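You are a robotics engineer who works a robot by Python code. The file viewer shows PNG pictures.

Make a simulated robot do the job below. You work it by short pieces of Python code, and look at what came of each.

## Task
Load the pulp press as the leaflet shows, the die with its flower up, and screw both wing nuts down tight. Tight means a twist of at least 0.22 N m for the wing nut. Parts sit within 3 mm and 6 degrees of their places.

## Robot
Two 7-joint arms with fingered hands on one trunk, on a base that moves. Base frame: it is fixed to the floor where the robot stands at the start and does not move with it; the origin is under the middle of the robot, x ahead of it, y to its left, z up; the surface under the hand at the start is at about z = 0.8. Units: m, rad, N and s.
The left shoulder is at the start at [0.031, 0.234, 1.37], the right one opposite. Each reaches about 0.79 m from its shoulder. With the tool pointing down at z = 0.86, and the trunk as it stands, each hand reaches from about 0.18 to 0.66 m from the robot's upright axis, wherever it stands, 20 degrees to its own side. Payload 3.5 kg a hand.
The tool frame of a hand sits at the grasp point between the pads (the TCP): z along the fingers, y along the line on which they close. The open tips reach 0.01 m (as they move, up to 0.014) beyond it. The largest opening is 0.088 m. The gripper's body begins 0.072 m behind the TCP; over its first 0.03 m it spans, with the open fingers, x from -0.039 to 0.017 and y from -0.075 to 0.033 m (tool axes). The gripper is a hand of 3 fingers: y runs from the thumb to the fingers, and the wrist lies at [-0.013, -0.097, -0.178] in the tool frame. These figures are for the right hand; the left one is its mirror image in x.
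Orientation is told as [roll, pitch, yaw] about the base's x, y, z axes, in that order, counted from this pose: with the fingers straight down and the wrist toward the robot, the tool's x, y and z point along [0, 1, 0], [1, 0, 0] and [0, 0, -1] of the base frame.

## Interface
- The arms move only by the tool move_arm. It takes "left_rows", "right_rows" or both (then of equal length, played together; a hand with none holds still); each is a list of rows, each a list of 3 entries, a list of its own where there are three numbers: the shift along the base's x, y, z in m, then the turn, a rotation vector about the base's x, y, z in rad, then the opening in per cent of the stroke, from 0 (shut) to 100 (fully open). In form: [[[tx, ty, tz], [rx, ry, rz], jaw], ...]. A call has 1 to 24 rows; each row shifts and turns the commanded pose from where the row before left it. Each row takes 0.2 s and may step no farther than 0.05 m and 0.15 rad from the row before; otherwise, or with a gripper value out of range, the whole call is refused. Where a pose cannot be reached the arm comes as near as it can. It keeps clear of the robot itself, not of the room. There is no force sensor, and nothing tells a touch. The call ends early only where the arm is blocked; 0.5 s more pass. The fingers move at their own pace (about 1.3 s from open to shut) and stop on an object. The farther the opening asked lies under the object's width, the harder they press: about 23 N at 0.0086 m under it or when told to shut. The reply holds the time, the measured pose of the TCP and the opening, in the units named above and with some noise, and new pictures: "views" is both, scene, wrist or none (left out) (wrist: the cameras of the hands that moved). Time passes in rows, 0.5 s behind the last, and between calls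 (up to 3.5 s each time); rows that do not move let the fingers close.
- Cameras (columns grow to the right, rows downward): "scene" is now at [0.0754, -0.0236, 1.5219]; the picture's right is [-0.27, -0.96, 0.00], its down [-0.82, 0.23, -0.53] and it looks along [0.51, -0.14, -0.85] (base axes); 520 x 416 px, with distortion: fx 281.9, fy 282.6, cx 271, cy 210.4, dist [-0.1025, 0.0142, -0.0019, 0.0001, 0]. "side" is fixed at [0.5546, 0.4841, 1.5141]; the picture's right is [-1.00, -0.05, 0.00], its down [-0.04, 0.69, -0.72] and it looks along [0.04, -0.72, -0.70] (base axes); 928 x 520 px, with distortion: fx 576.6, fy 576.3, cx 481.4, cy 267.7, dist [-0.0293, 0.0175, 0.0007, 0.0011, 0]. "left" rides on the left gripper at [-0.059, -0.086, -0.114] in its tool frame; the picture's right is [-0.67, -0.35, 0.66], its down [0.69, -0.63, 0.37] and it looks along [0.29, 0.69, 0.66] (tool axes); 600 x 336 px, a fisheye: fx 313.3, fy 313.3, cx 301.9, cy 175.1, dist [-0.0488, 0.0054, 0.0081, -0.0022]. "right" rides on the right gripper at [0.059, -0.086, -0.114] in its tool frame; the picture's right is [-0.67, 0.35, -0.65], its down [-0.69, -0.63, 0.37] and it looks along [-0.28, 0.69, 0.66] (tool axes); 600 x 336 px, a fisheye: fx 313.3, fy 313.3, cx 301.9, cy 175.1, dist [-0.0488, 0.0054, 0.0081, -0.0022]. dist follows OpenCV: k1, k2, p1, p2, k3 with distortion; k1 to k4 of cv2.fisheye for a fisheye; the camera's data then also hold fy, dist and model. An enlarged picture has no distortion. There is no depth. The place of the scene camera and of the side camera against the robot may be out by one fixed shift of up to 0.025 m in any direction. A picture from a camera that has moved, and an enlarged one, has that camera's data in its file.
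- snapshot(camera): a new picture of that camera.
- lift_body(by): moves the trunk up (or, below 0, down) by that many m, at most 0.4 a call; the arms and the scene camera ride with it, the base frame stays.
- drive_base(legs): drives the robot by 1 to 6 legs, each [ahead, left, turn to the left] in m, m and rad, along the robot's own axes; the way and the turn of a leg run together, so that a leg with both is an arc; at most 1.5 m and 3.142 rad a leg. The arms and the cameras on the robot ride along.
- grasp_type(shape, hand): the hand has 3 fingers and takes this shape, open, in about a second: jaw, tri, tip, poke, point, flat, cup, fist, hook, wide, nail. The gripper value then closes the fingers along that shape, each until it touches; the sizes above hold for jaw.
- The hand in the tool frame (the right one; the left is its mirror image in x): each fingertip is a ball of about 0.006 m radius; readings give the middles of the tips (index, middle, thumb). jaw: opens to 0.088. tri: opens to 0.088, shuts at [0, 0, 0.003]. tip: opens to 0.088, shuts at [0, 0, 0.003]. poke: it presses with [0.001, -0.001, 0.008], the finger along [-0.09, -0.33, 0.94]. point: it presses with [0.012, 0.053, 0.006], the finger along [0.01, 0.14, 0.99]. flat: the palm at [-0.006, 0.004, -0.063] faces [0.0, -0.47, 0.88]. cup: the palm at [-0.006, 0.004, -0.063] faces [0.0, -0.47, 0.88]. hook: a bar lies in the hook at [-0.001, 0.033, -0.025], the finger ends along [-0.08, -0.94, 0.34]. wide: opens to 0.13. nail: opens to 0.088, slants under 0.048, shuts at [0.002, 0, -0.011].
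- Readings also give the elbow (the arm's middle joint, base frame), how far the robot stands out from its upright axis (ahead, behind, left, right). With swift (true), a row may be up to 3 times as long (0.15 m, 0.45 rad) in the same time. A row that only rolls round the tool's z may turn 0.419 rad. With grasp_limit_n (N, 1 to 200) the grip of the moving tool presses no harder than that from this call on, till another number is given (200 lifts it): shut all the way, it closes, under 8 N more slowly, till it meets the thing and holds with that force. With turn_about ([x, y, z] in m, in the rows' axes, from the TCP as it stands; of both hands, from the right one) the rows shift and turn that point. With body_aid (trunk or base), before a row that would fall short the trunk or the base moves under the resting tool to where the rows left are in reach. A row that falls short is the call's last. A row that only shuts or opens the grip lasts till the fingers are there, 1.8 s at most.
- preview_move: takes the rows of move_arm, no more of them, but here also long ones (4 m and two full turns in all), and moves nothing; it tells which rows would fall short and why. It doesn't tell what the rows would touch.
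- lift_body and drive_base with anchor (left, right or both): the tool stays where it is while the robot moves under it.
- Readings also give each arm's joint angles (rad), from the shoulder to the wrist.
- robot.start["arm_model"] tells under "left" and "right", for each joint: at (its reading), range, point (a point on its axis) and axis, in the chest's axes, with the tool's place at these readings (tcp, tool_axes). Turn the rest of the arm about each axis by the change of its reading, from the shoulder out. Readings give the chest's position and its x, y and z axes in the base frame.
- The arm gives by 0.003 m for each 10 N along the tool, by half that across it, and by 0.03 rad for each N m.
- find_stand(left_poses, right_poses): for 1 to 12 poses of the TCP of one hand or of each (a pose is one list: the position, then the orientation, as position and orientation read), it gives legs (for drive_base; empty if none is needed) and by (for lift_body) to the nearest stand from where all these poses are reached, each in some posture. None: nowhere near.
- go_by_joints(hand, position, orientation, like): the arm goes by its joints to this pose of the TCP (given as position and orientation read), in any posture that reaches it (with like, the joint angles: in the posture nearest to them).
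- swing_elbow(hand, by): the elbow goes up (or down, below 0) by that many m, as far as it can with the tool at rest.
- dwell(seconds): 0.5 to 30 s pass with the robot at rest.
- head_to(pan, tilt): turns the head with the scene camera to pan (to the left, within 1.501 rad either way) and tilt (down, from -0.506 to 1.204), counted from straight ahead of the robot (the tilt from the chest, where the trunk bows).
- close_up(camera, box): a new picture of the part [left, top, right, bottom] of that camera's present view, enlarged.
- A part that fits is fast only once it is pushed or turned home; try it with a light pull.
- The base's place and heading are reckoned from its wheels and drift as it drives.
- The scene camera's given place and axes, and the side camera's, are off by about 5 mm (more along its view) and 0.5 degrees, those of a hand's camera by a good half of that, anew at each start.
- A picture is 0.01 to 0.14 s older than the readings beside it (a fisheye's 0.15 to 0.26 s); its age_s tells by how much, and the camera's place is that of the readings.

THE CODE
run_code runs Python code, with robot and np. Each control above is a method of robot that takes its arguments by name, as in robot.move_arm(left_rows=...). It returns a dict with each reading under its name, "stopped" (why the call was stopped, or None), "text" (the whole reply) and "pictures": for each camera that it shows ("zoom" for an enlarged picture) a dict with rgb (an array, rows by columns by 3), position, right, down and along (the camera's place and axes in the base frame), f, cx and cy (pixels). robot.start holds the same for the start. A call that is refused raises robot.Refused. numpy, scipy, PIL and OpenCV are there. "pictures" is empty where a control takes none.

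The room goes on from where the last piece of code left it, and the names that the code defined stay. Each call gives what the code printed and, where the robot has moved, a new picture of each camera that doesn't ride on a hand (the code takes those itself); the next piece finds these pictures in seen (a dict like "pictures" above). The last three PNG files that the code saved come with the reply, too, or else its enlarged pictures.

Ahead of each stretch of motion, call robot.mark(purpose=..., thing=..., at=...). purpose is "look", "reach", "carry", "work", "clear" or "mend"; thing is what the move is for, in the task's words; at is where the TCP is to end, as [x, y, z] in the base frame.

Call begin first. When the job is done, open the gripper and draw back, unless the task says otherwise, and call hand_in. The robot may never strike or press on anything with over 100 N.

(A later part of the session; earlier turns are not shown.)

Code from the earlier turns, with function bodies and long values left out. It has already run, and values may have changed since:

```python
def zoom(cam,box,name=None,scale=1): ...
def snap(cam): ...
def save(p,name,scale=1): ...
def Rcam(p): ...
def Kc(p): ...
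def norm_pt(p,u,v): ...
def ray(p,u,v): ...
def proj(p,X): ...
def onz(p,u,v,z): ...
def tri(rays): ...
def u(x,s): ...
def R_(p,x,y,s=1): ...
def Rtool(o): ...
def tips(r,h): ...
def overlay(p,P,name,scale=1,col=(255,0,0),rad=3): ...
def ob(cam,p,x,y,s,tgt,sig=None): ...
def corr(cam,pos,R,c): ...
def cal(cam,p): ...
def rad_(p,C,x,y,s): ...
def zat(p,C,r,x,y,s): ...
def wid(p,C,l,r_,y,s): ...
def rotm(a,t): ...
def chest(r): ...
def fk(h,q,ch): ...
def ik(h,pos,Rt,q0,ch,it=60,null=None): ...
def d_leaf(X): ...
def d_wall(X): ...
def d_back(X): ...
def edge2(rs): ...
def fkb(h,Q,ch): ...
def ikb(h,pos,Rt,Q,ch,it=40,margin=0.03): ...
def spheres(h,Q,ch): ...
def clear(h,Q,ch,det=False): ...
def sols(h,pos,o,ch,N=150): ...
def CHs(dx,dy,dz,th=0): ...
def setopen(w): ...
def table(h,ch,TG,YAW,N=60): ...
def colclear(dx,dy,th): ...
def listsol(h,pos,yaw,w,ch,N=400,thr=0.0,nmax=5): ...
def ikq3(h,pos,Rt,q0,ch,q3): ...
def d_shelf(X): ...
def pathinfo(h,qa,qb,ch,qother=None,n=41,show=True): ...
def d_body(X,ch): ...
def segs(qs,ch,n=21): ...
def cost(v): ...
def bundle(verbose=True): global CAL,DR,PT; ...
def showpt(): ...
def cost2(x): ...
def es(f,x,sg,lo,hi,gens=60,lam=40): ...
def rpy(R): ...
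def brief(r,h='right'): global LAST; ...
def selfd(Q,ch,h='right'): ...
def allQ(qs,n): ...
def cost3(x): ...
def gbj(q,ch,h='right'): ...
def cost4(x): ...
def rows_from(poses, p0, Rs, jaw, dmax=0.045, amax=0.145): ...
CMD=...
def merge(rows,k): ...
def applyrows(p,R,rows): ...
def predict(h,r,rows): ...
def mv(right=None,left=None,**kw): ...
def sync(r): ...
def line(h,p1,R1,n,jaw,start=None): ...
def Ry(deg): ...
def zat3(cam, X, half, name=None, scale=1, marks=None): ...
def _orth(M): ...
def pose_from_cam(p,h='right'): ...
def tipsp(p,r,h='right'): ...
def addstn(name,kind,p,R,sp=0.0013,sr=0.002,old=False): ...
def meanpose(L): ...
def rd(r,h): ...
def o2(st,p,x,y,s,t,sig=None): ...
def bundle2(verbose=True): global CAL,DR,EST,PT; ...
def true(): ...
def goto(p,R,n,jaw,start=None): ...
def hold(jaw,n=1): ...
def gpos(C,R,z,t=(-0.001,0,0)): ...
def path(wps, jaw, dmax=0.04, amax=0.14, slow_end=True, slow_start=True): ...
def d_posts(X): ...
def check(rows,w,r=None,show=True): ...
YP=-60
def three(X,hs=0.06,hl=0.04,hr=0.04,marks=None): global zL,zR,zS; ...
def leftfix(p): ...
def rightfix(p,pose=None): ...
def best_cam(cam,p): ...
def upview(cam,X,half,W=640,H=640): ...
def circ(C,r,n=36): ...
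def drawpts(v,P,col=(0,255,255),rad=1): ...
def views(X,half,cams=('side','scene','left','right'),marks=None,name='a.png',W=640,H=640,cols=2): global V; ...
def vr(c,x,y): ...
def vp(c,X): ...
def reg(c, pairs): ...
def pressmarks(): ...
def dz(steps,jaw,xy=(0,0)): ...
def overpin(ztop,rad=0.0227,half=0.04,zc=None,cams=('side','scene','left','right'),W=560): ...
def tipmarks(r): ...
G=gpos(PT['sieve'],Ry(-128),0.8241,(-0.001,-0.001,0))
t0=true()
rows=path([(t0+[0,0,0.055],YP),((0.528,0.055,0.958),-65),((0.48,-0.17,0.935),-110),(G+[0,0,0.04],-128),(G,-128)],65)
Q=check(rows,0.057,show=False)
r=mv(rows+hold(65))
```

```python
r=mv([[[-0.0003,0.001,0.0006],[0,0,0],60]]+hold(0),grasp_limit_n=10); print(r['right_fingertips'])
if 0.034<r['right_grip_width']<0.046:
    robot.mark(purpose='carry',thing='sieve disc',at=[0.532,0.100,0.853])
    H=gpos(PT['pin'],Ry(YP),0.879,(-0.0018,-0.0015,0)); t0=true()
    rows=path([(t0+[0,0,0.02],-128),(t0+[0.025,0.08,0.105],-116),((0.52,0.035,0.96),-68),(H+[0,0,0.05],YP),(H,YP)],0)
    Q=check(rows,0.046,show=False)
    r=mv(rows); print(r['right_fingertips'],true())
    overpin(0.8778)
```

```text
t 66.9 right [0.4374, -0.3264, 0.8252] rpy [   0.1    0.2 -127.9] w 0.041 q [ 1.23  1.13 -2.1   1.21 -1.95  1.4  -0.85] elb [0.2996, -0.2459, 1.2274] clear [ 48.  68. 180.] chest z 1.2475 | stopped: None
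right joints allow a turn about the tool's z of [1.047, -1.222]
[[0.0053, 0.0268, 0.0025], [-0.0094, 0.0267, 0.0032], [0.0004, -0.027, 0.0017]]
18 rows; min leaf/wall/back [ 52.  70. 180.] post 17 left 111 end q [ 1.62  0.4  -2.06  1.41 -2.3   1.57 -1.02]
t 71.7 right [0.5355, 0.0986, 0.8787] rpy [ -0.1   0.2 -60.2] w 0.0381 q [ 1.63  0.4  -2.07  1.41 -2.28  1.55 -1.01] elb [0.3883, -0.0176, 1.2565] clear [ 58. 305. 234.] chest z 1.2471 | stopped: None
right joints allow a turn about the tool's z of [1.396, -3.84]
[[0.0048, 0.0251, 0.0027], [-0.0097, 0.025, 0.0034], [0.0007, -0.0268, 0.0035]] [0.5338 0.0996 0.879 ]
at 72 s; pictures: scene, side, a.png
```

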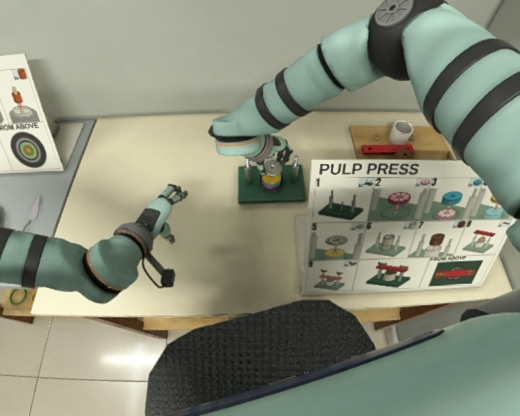

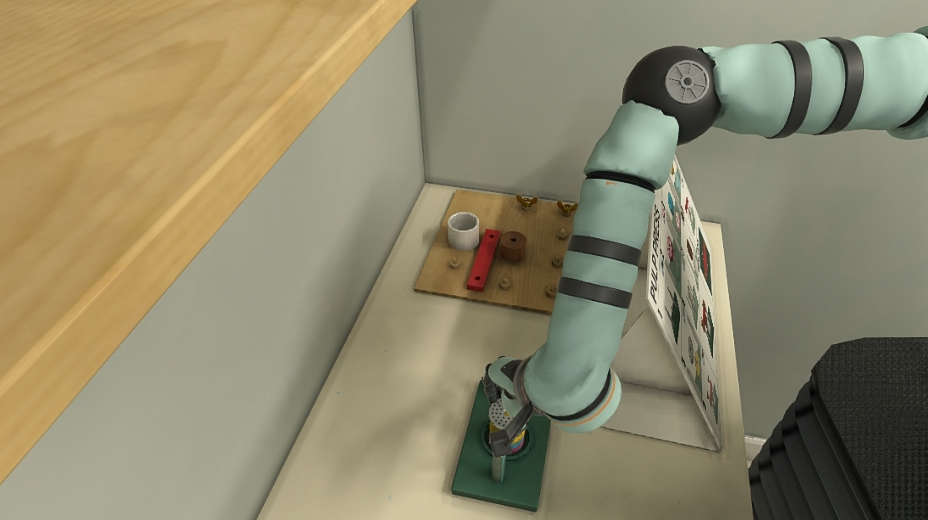

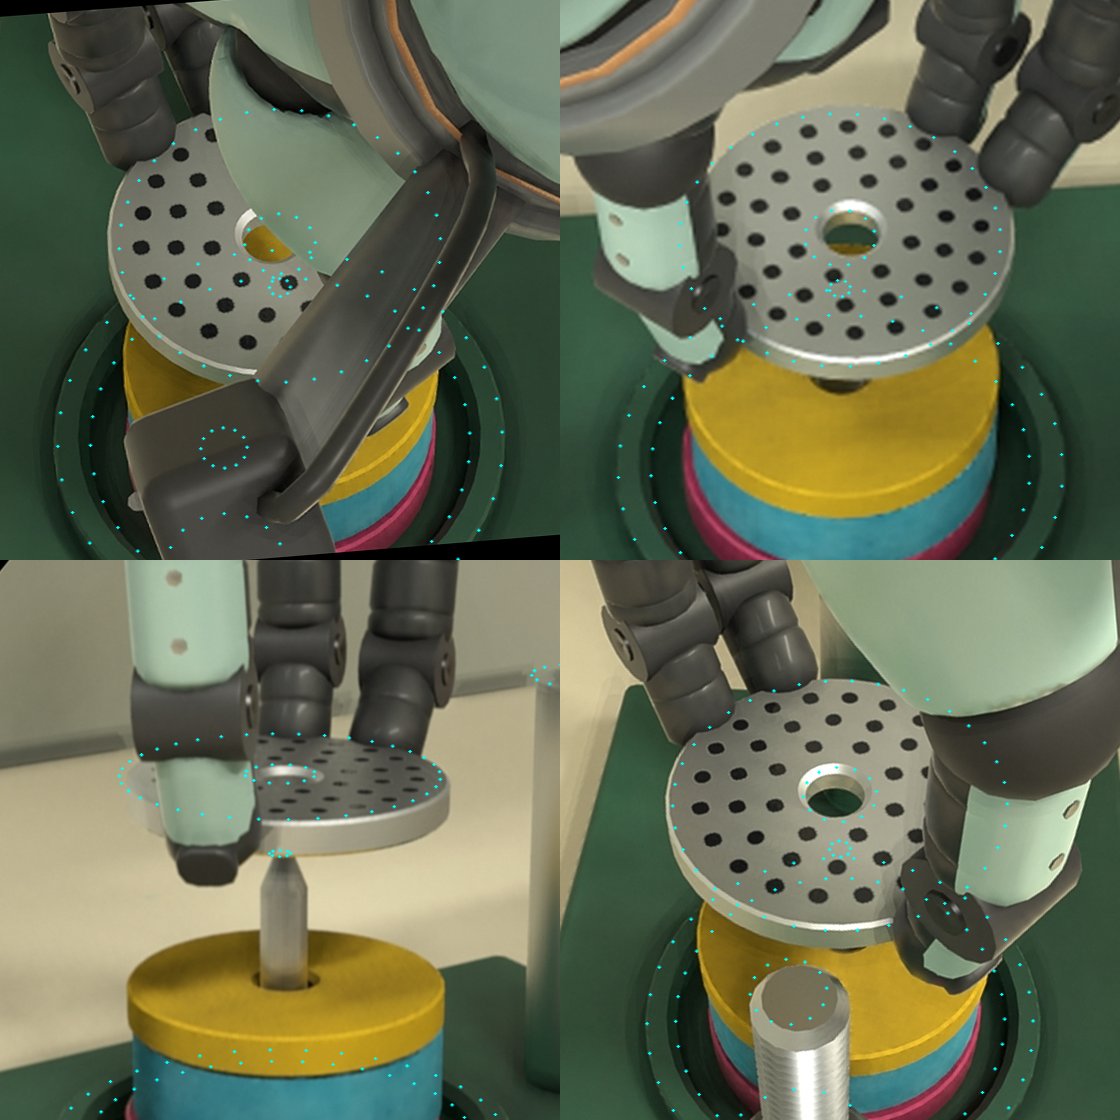

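```python
r=mv(dz([-0.002,-0.004,-0.005,-0.006,-0.005,-0.003],0,(-0.0015,0.0018))+hold(0)+hold(62)); print(true())
views(PT['pin']+[0,0,-0.02],0.04,cams=('scene','left'),W=500,H=500)
YS=-70
G=gpos(PT['sleeve'],Ry(YS),0.849,(-0.001,-0.001,0)); t0=true()
rows=path([(t0+[0,0,0.055],YP),((0.538,0.055,0.958),-62),((0.595,-0.17,0.94),-67),(G+[0,0,0.04],YS),(G,YS)],78)
for a in rows[:3]: a[2]=62
Q=check(rows,0.069,show=False); print(clear('right',Q[-5:],chest(r),True)); print(robot.preview_move(right_rows=rows)['text'])
```

```text
t 74.2 right [0.5331, 0.1005, 0.8538] rpy [ -0.1   0.2 -60.2] w 0.0557 q [ 1.57  0.35 -2.08  1.34 -2.3   1.53 -1.  ] elb [0.3859, -0.0118, 1.2323] clear [ 45. 305. 236.] chest z 1.2471 | stopped: None
right joints allow a turn about the tool's z of [1.222, -1.047]
[0.5323 0.1014 0.854 ]
17 rows; min leaf/wall/back [ 51. 119.  86.] post 17 left 101 end q [ 1.24  0.87 -2.04  0.73 -1.98  0.95 -1.63]
[[0.1285 0.1531 0.0971]
 [0.1128 0.121  0.0866]
 [0.0918 0.1189 0.0862]
 [0.0793 0.1189 0.0862]
 [0.0728 0.1189 0.0861]]
every row is in reach
right fingertips at the last pose, as now bent (base frame): [[0.636, -0.334, 0.845], [0.622, -0.339, 0.845], [0.608, -0.273, 0.845]]
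at 74 s; pictures: scene, side, a.png
```

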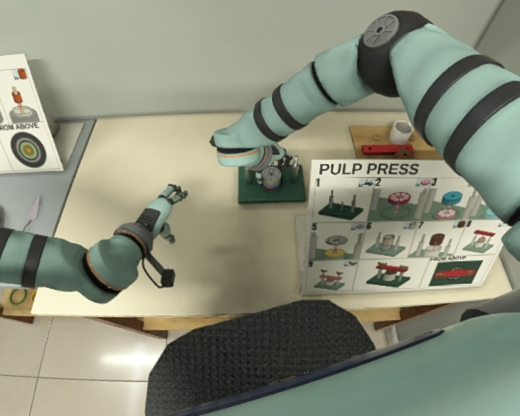

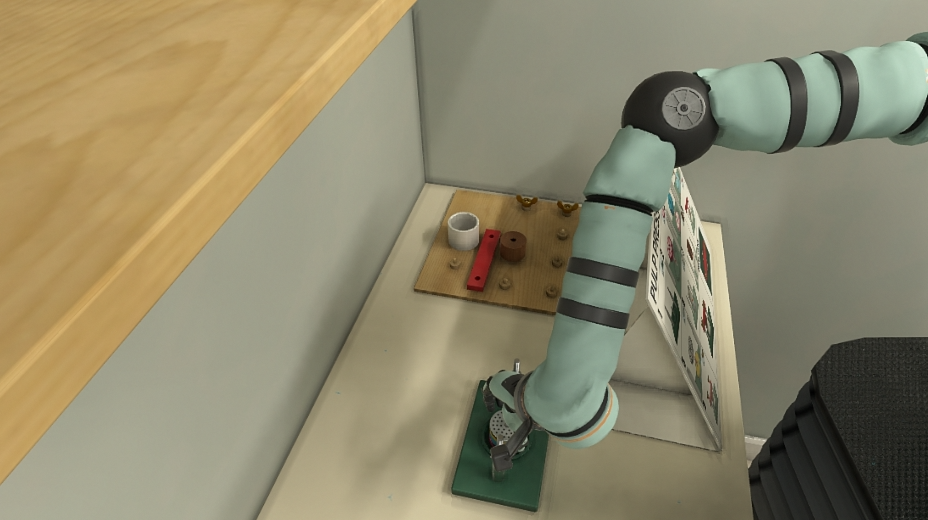

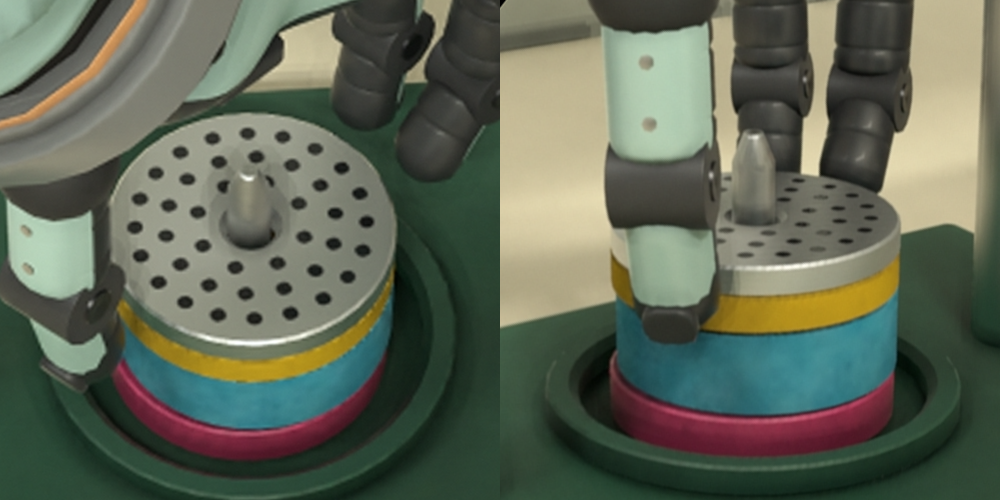

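```python
G=gpos(PT['sleeve'],Ry(YS),0.847,(-0.001,-0.001,0))
rows=path([(t0+[0,0,0.055],YP),((0.538,0.055,0.958),-62),((0.595,-0.17,0.945),-67),(G+[0,0,0.04],YS),(G,YS)],82)
for a in rows[:3]: a[2]=62
robot.mark(purpose='reach',thing='sleeve',at=G.tolist())
r=mv(rows+hold(82)); print(r['right_fingertips'],true())
views(PT['sleeve']-[0,0,0.01],0.055,cams=('side','right'),marks=np.vstack([circ(PT['sleeve'],0.0278),tipmarks(r)]))
```

```text
t 78.7 right [0.6207, -0.306, 0.846] rpy [  0.    0.1 -70.2] w 0.0731 q [ 1.22  0.86 -2.02  0.7  -1.98  0.95 -1.64] elb [0.3415, -0.1818, 1.1908] clear [ 70. 117.  85.] chest z 1.2497 | stopped: None
right joints allow a turn about the tool's z of [0.175, -0.698]
[[0.0052, 0.0418, 0.0034], [-0.0099, 0.0423, 0.0025], [-0.0005, -0.0434, 0.0023]] [ 0.6192 -0.3039  0.847 ]
at 79 s; pictures: scene, side, a.png
```

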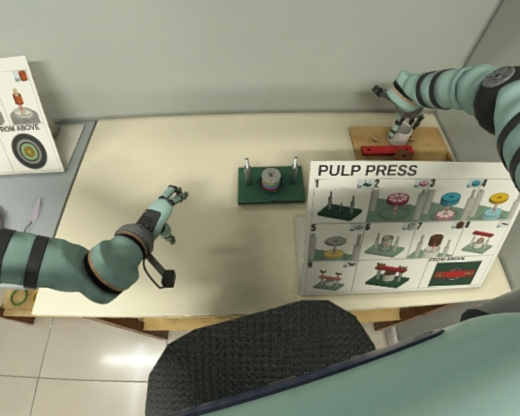

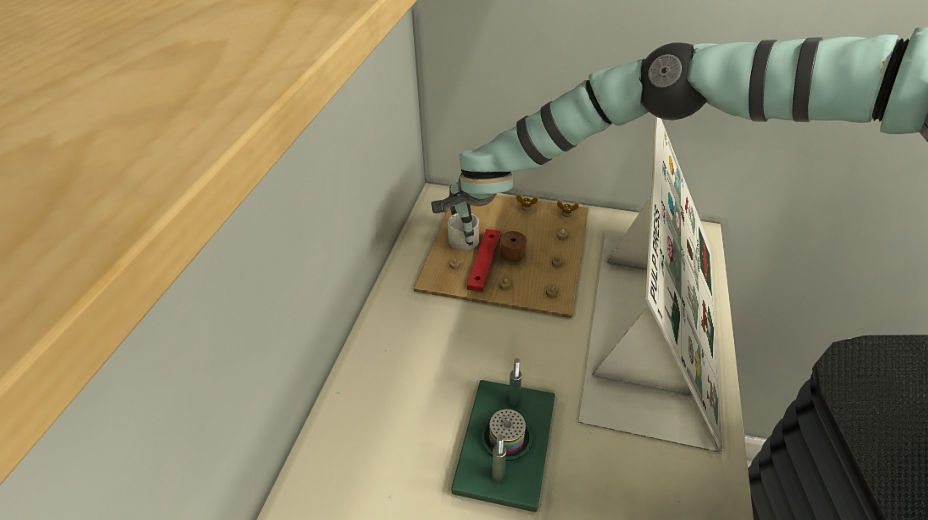

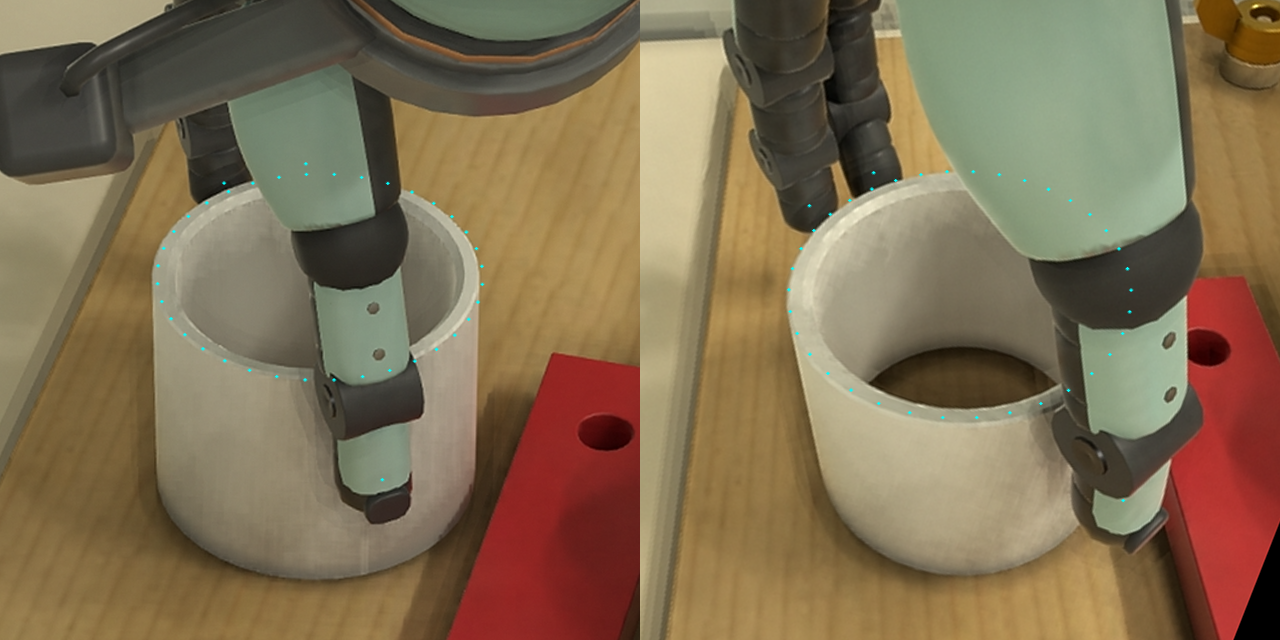

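```python
r=mv(hold(0),grasp_limit_n=10); print(r['right_fingertips'])
if 0.044<r['right_grip_width']<0.057:
    robot.mark(purpose='carry',thing='sleeve',at=[0.532,0.100,0.858])
    H=gpos(PT['pin'],Ry(YP),0.895,(-0.0012,-0.001,0)); t0=true()
    rows=path([(t0+[0,0,0.025],YS),(t0+[-0.02,0.08,0.115],-68),((0.542,0.04,0.985),-62),(H+[0,0,0.06],YP),(H,YP)],0)
    Q=check(rows,0.056,show=False); print(np.array([p for p,_ in applyrows(true(),CMD['right'][1],rows)]).round(3)[-9:])
    r=mv(rows); print(r['right_fingertips'],true())
    Cb=np.r_[PT['pin'][:2],0.857]
    views(np.r_[PT['pin'][:2],0.865],0.05,marks=np.vstack([pressmarks(),circ(Cb,0.0278),circ(Cb+[0,0,0.046],0.0278)]))
```

```text
t 80.2 right [0.6205, -0.306, 0.846] rpy [  0.    0.1 -70.2] w 0.0508 q [ 1.22  0.86 -2.02  0.7  -1.98  0.95 -1.64] elb [0.3415, -0.1818, 1.1908] clear [ 70. 117.  85.] chest z 1.2497 | stopped: None
right joints allow a turn about the tool's z of [0.175, -0.698]
[[0.0049, 0.0293, 0.0037], [-0.0091, 0.0274, 0.0041], [-0.0002, -0.0342, 0.0029]]
18 rows; min leaf/wall/back [ 66. 120.  87.] post 19 left 114 end q [ 1.65  0.41 -2.06  1.44 -2.28  1.57 -1.02]
[[ 0.561 -0.055  0.981]
 [ 0.553 -0.018  0.983]
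 [ 0.546  0.019  0.985]
 [ 0.539  0.056  0.983]
 [ 0.534  0.09   0.969]
 [ 0.533  0.1    0.935]
 [ 0.533  0.1    0.913]
 [ 0.533  0.1    0.901]
 [ 0.533  0.1    0.895]]
t 85.0 right [0.5351, 0.0997, 0.8956] rpy [  0.2   0.2 -60. ] w 0.0485 q [ 1.65  0.42 -2.06  1.45 -2.28  1.57 -1.02] elb [0.3891, -0.0219, 1.2668] clear [ 66. 306. 234.] chest z 1.2486 | stopped: None
right joints allow a turn about the tool's z of [1.571, -4.014]
[[0.005, 0.0274, 0.0042], [-0.0095, 0.0274, 0.003], [-0.0002, -0.0342, 0.0029]] [0.533  0.0997 0.895 ]
at 85 s; pictures: scene, side, a.png
```

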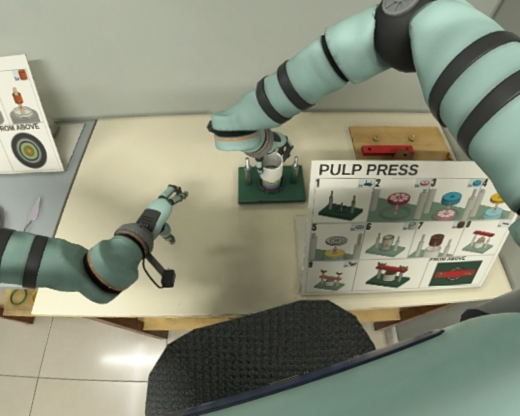

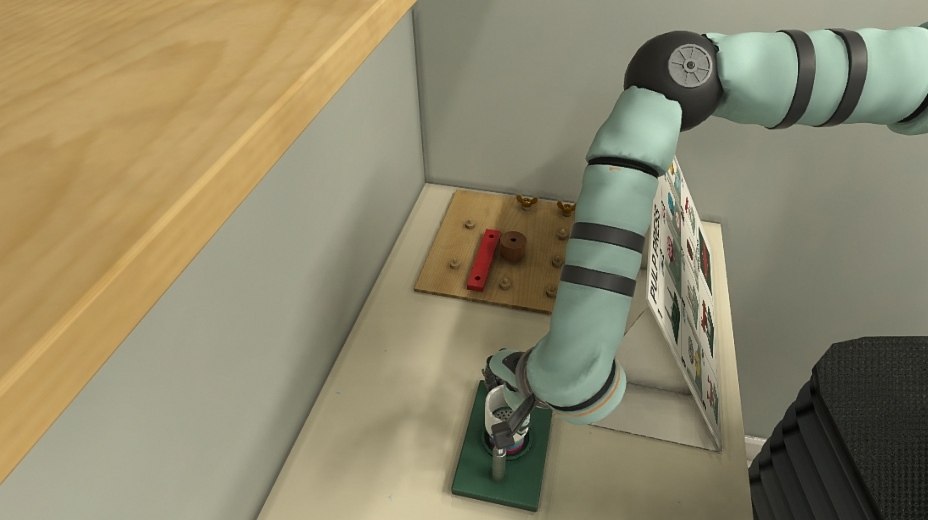

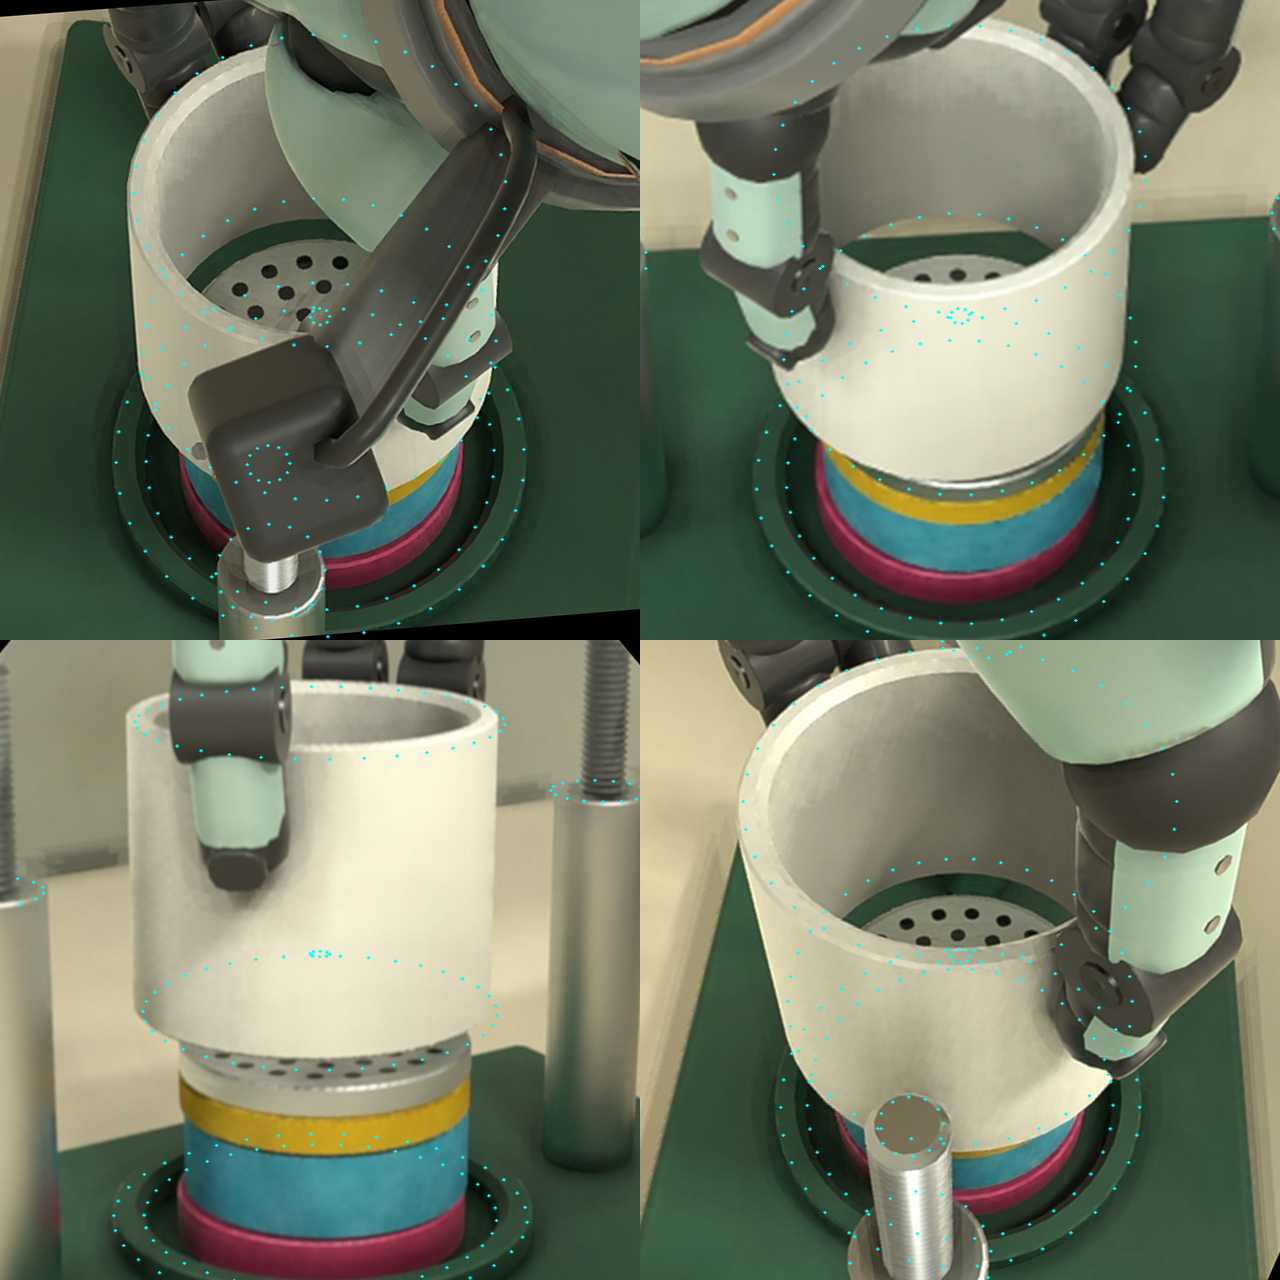

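```python
r=mv(dz([-0.002,-0.003,-0.003,-0.003,-0.004,-0.005,-0.005,-0.005,-0.004,-0.002],0,(-0.0007,-0.0018))); print(r['right_fingertips'],true())
Cb=np.r_[PT['pin'][:2],0.822]
views(np.r_[PT['pin'][:2],0.843],0.045,cams=('scene','left'),marks=np.vstack([pressmarks(),circ(Cb,0.0278),circ(Cb+[0,0,0.046],0.0278)]))
```

```text
t 87.2 right [0.5329, 0.0979, 0.8578] rpy [  0.1   0.2 -59.9] w 0.0485 q [ 1.57  0.37 -2.08  1.37 -2.31  1.53 -1.  ] elb [0.3875, -0.0152, 1.238] clear [ 45. 305. 236.] chest z 1.2486 | stopped: None
right joints allow a turn about the tool's z of [1.222, -1.047]
[[0.005, 0.0274, 0.0042], [-0.0095, 0.0274, 0.003], [-0.0002, -0.0342, 0.0029]] [0.5323 0.0979 0.859 ]
at 87 s; pictures: scene, side, a.png
```

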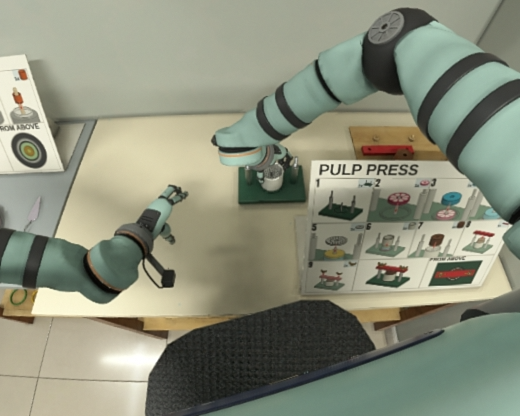

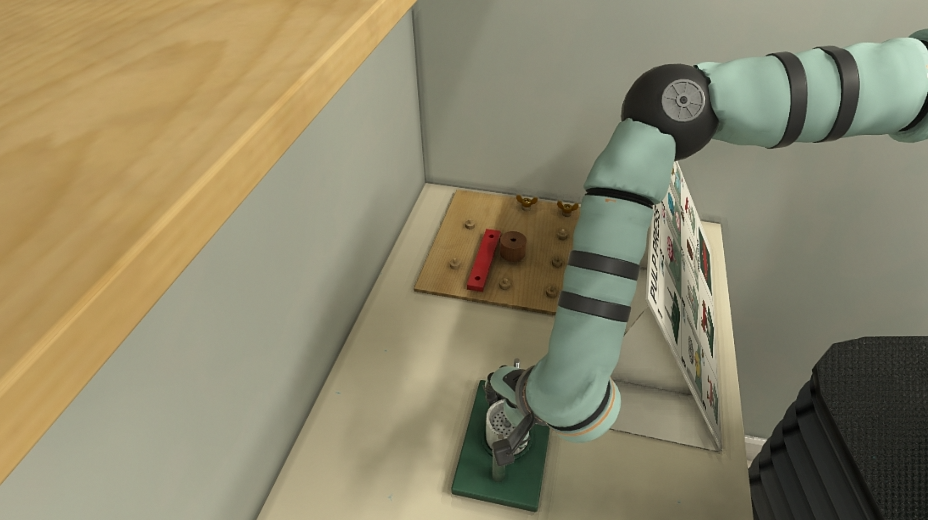

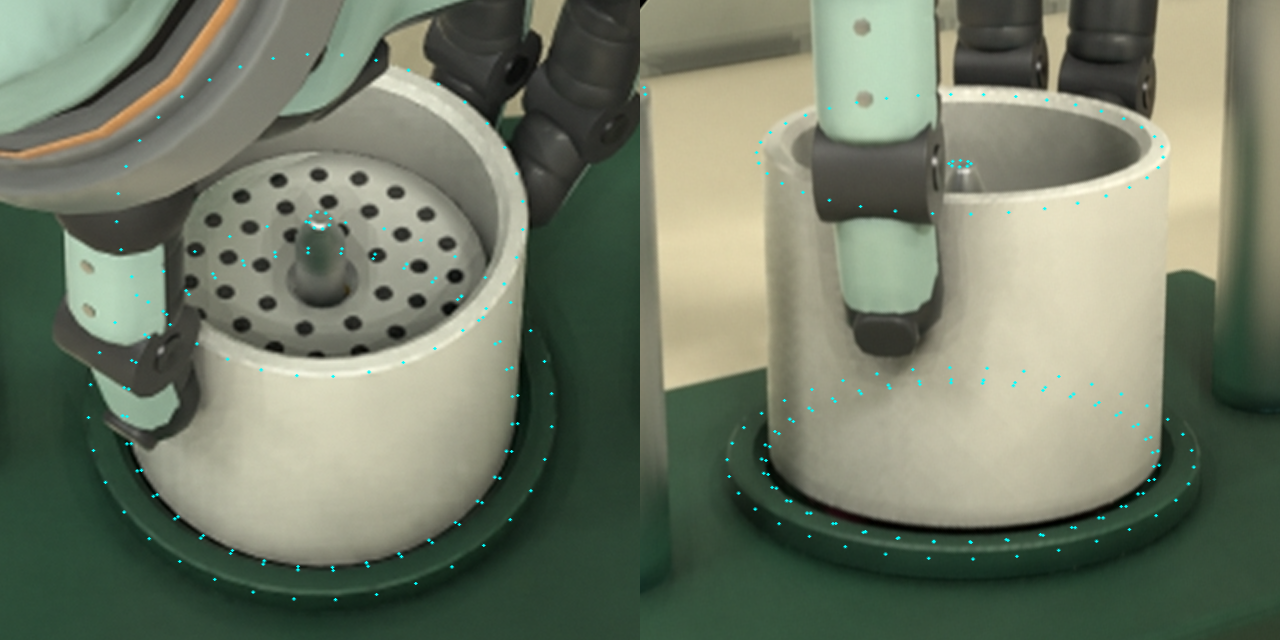

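```python
r=mv(dz([-0.002,-0.0015],0)+hold(0)+hold(74)); print(true())
views(np.r_[PT['pin'][:2],0.843],0.045,cams=('scene','left'),marks=np.vstack([circ(Cb+[0,0,0.0435],0.0278)]),W=500,H=500)
G=gpos(PT['brown'],Ry(-78),0.8485,(-0.001,-0.001,0)); t0=true()
rows=path([(t0+[0,0,0.055],YP),((0.533,0.055,0.958),-63),((0.531,-0.15,0.935),-74),(G+[0,0,0.035],-78),(G,-78)],70)
for a in rows[:3]: a[2]=74
Q=check(rows,0.065,show=False)
```

```text
t 88.9 right [0.5335, 0.0979, 0.8552] rpy [  0.1   0.2 -60. ] w 0.0668 q [ 1.57  0.37 -2.08  1.36 -2.31  1.53 -1.  ] elb [0.3886, -0.0146, 1.235] clear [ 43. 305. 235.] chest z 1.2486 | stopped: None
right joints allow a turn about the tool's z of [1.222, -1.047]
[0.5323 0.0979 0.8555]
16 rows; min leaf/wall/back [ 48. 140. 172.] post 15 left 104 end q [ 1.38  1.08 -2.18  1.36 -2.3   1.12 -1.08]
at 89 s; pictures: scene, side, a.png
```

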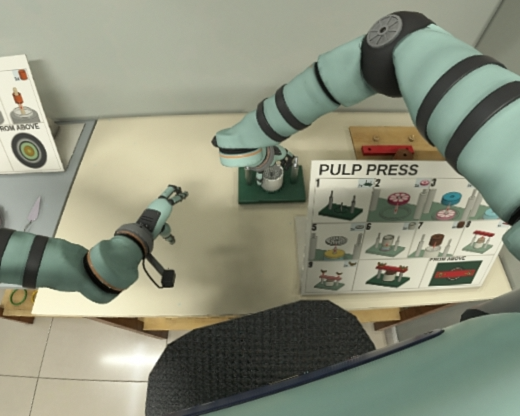

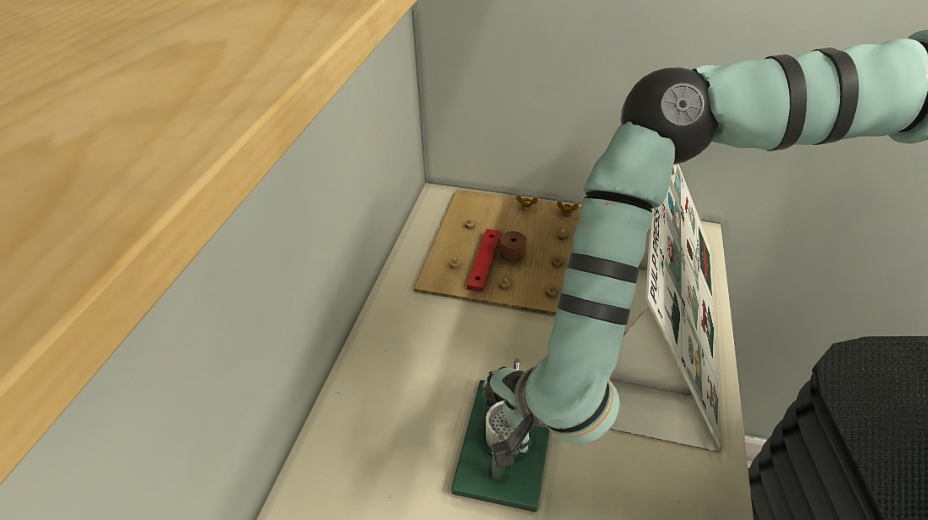

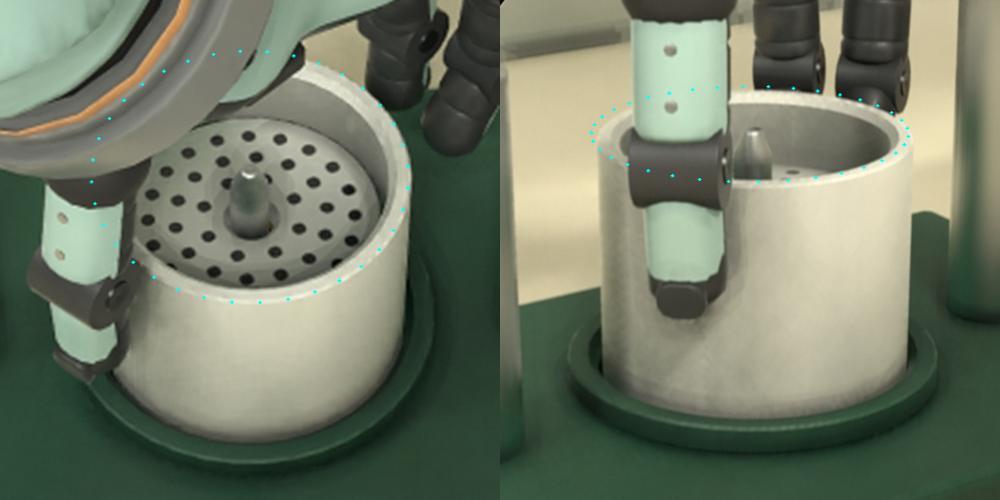

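```python
robot.mark(purpose='reach',thing='plunger',at=G.tolist())
r=mv(rows+hold(70)+hold(0),grasp_limit_n=10); print(r['right_fingertips'],true())
if 0.034<r['right_grip_width']<0.046 and not r['stopped']:
    robot.mark(purpose='carry',thing='plunger',at=[0.532,0.100,0.880])
    H=gpos(PT['pin'],Ry(YP),0.9015,(-0.001,-0.0015,0)); t0=true()
    rows=path([(t0+[0,0,0.025],-78),(t0+[0.002,0.08,0.11],-74),((0.533,0.04,0.978),-63),(H+[0,0,0.05],YP),(H,YP)],0)
    Q=check(rows,0.046,show=False)
    r=mv(rows); print(r['right_fingertips'],true())
    Cb=np.r_[PT['pin'][:2],0.872]
    views(np.r_[PT['pin'][:2],0.875],0.045,marks=np.vstack([circ(PT['ring'],0.0334),circ(Cb,0.023),circ(Cb+[0,0,0.031],0.023),circ(Cb+[0,0,0.031],0.005,12)]))
```

```text
t 94.7 right [0.5309, -0.2664, 0.8477] rpy [ -0.1   0.1 -77.9] w 0.0373 q [ 1.4   1.08 -2.19  1.37 -2.3   1.12 -1.09] elb [0.3236, -0.2239, 1.2513] clear [ 68. 137. 171.] chest z 1.2464 | stopped: None
right joints allow a turn about the tool's z of [1.047, -2.618]
[[0.0064, 0.0239, 0.0032], [-0.0088, 0.0241, 0.0043], [0.0002, -0.028, 0.0022]] [ 0.5295 -0.2666  0.8485]
16 rows; min leaf/wall/back [ 69. 141. 171.] post 20 left 120 end q [ 1.68  0.43 -2.06  1.47 -2.27  1.58 -1.03]
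t 99.0 right [0.5344, 0.0993, 0.9003] rpy [ -0.2   0.2 -60.3] w 0.0373 q [ 1.68  0.42 -2.07  1.46 -2.26  1.57 -1.02] elb [0.3882, -0.0199, 1.2761] clear [ 69. 305. 237.] chest z 1.2457 | stopped: None
right joints allow a turn about the tool's z of [1.745, -4.189]
[[0.006, 0.0228, 0.0031], [-0.0092, 0.0234, 0.0036], [0.0, -0.0276, 0.0024]] [0.5331 0.0992 0.9015]
at 99 s; pictures: scene, side, a.png
```

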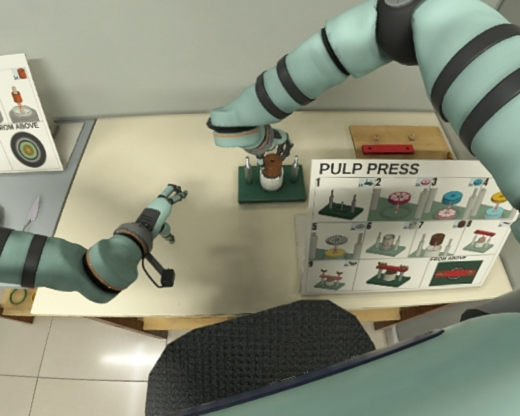

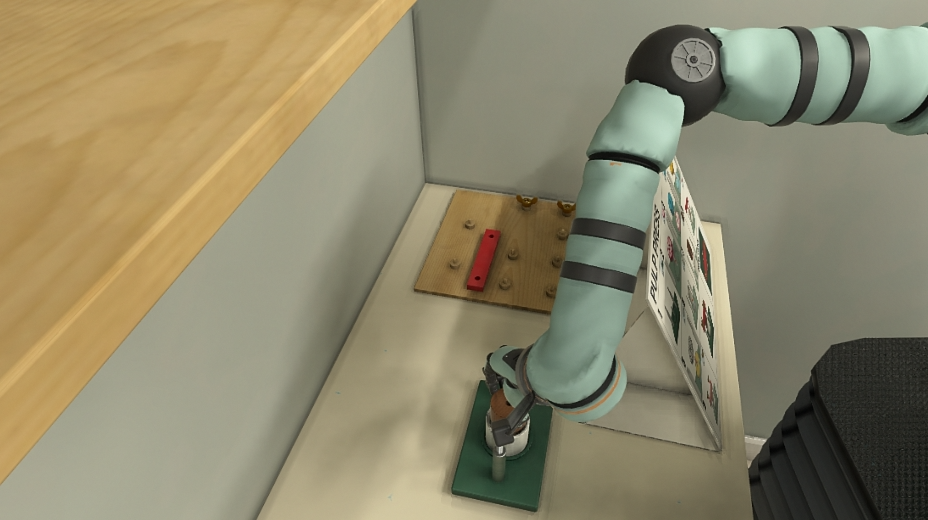

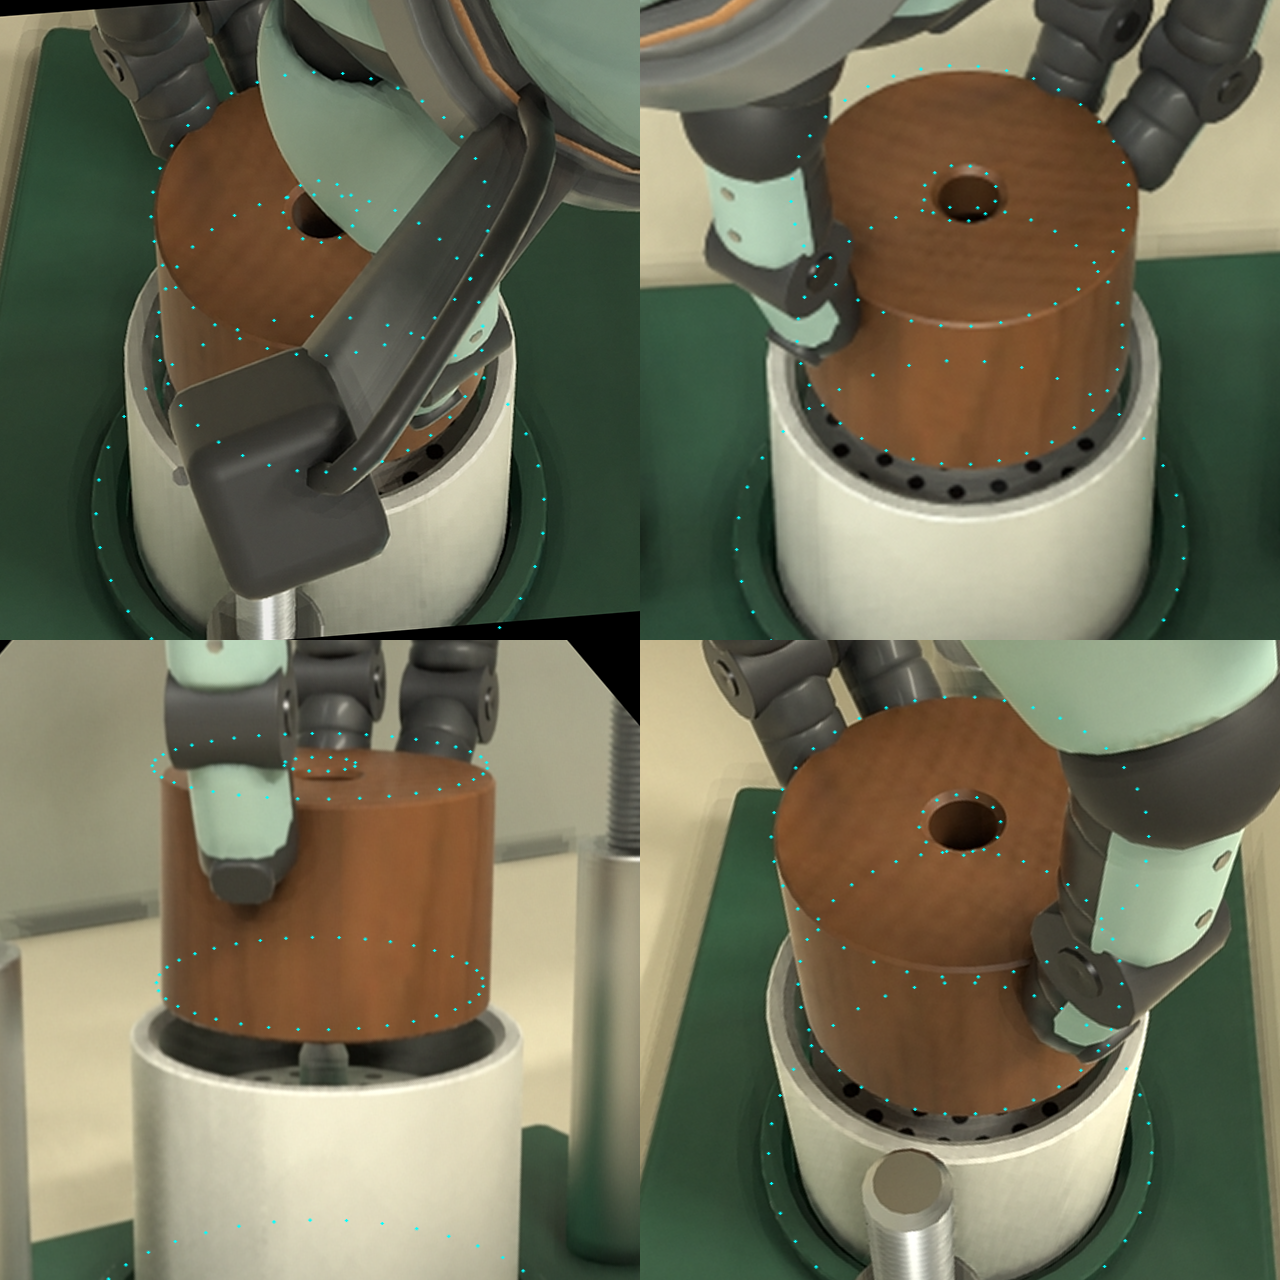

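```python
r=mv(dz([-0.002,-0.003,-0.003,-0.004,-0.004,-0.003,-0.0015],0,(0.0003,0.0003))+hold(0)+hold(62)); print(true())
views(np.r_[PT['pin'][:2],0.865],0.045,cams=('scene','left'),marks=np.vstack([circ(np.r_[PT['pin'][:2],0.8815],0.023)]),W=500,H=500)
bu=PT['barL']-PT['barR']; bu[2]=0; print(np.linalg.norm(bu)); bu/=np.linalg.norm(bu); bc=(PT['barL']+PT['barR'])/2
pu=PT['postL']-PT['postR']; pu[2]=0; print(np.linalg.norm(pu)); pu/=np.linalg.norm(pu); pc=(PT['postL']+PT['postR'])/2
yb=np.degrees(np.arctan2(bu[1],bu[0]))-90; yp=np.degrees(np.arctan2(pu[1],pu[0]))-90; print(yb,yp)
ch=chest(r); q0=np.array(r['right_joint angles']); setopen(0.04)
for off in (0,0.02,0.035):
  for pit in (0,7):
    for roll in (0,-12):
      o=[]
      for q3 in (-2.05,-2.35):
        for c,uu,y,z in ((bc,bu,yb,0.8205),(pc,pu,yp,0.896)):
            p=c+uu*off; p[2]=z; q,e=ikq3('right',p,Rtool(np.radians([roll,pit,y])),q0,ch,q3)
            o.append('%d(%.2f)'%(1000*clear('right',q[None],ch,True)[0,0],q[4]) if e<1e-3 else '.')
      print(off,pit,roll,o)
```

```text
t 101.9 right [0.5338, 0.0976, 0.8788] rpy [ -0.2   0.2 -60.3] w 0.0543 q [ 1.64  0.39 -2.08  1.42 -2.27  1.55 -1.  ] elb [0.3923, -0.0156, 1.2554] clear [ 57. 304. 237.] chest z 1.2457 | stopped: None
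right joints allow a turn about the tool's z of [1.396, -3.84]
[0.5334 0.0995 0.881 ]
0.11204451714048234
0.11171805689155966
-9.821487255239319 -9.408694309457076
0 0 0 ['40(-2.62)', '10(-2.74)', '.', '14(-2.61)']
0 0 -12 ['43(-2.68)', '31(-2.64)', '55(-2.76)', '39(-2.40)']
0 7 0 ['54(-1.66)', '31(-2.50)', '67(-1.32)', '33(-2.36)']
0 7 -12 ['57(-2.22)', '48(-2.43)', '70(-2.16)', '54(-2.18)']
0.02 0 0 ['42(-2.66)', '21(-2.70)', '.', '27(-2.55)']
0.02 0 -12 ['45(-2.69)', '42(-2.59)', '57(-2.74)', '55(-2.33)']
0.02 7 0 ['56(-1.84)', '39(-2.46)', '69(-1.71)', '44(-2.30)']
0.02 7 -12 ['59(-2.27)', '57(-2.38)', '72(-2.21)', '67(-2.11)']
0.035 0 0 ['43(-2.68)', '31(-2.66)', '.', '38(-2.50)']
0.035 0 -12 ['46(-2.70)', '52(-2.56)', '58(-2.73)', '67(-2.28)']
0.035 7 0 ['57(-1.94)', '47(-2.43)', '70(-1.89)', '53(-2.25)']
0.035 7 -12 ['60(-2.30)', '65(-2.35)', '73(-2.23)', '78(-2.06)']
at 102 s; pictures: scene, side, a.png
```

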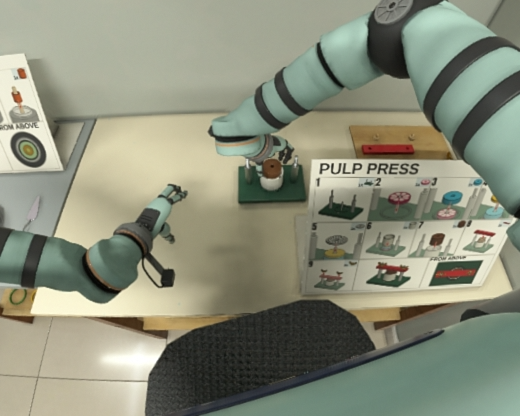

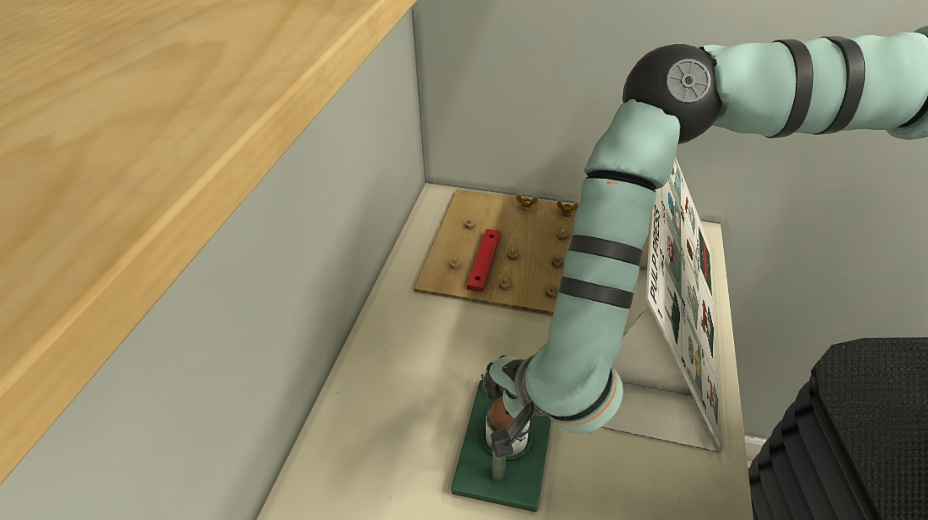

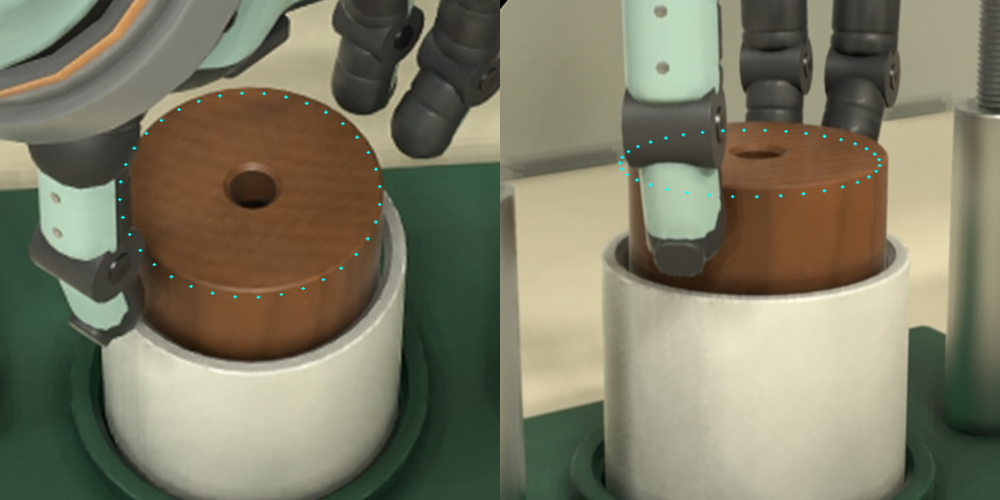

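```python
RB=Rtool(np.radians([-10,1,yb])); 
Gc=bc+bu*0.015; G=gpos(Gc,RB,0.8197,(0,-0.0012,0.003)); t0=true()
rows=path([(t0+[0,0,0.04],YP),((0.545,0.055,0.96),-55),((0.572,-0.13,0.925),Rtool(np.radians([-8,1,-25]))),(G+[0,0,0.035],RB),(G,RB)],47)
for a in rows[:4]: a[2]=62
Q=check(rows,0.05); print(selfd(Q,chest(r)).min()); print(robot.preview_move(right_rows=rows)['text'])
```

```text
0 [0.532 0.099 0.892] [ 1.66  0.41 -2.07  1.44 -2.26  1.56 -1.01] [ 63. 304. 236.] post 17 left 114
1 [0.532 0.099 0.912] [ 1.71  0.44 -2.07  1.49 -2.25  1.58 -1.02] [ 75. 305. 236.] post 20 left 123
2 [0.535 0.087 0.942] [ 1.77  0.52 -2.07  1.57 -2.24  1.58 -1.06] [ 78. 305. 230.] post 26 left 146
3 [0.543 0.054 0.959] [ 1.8   0.63 -2.09  1.65 -2.27  1.53 -1.11] [ 71. 305. 215.] post 44 left 179
4 [0.55  0.018 0.956] [ 1.8   0.72 -2.14  1.7  -2.32  1.43 -1.2 ] [ 71. 288. 198.] post 31 left 200
5 [ 0.556 -0.02   0.951] [ 1.79  0.82 -2.19  1.73 -2.38  1.32 -1.27] [ 72. 259. 184.] post 45 left 226
6 [ 0.561 -0.058  0.943] [ 1.76  0.9  -2.23  1.73 -2.42  1.21 -1.34] [ 77. 232. 170.] post 78 left 255
7 [ 0.566 -0.096  0.934] [ 1.73  0.98 -2.26  1.71 -2.46  1.09 -1.42] [ 83. 207. 157.] post 109 left 287
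8 [ 0.571 -0.134  0.923] [ 1.7   1.05 -2.29  1.67 -2.49  0.95 -1.51] [ 89. 186. 145.] post 112 left 320
9 [ 0.574 -0.17   0.909] [ 1.64  1.09 -2.3   1.6  -2.52  0.82 -1.55] [ 88. 168. 135.] post 124 left 353
10 [ 0.577 -0.204  0.89 ] [ 1.56  1.12 -2.3   1.51 -2.54  0.67 -1.58] [ 83. 156. 126.] post 142 left 374
11 [ 0.58  -0.233  0.864] [ 1.46  1.12 -2.28  1.4  -2.57  0.52 -1.58] [ 74. 149. 119.] post 162 left 375
12 [ 0.58  -0.236  0.839] [ 1.38  1.08 -2.25  1.32 -2.63  0.47 -1.55] [ 62. 151. 119.] post 162 left 375
13 [ 0.58  -0.236  0.826] [ 1.34  1.06 -2.23  1.28 -2.65  0.46 -1.52] [ 56. 154. 119.] post 160 left 376
14 [ 0.58  -0.236  0.819] [ 1.32  1.05 -2.22  1.26 -2.66  0.45 -1.52] [ 53. 156. 119.] post 159 left 376
0.09238852305186118
every row is in reach
right fingertips at the last pose, as now bent (base frame): [[0.616, -0.237, 0.814], [0.613, -0.251, 0.816], [0.549, -0.231, 0.816]]
at 102 s; pictures: scene, side
```

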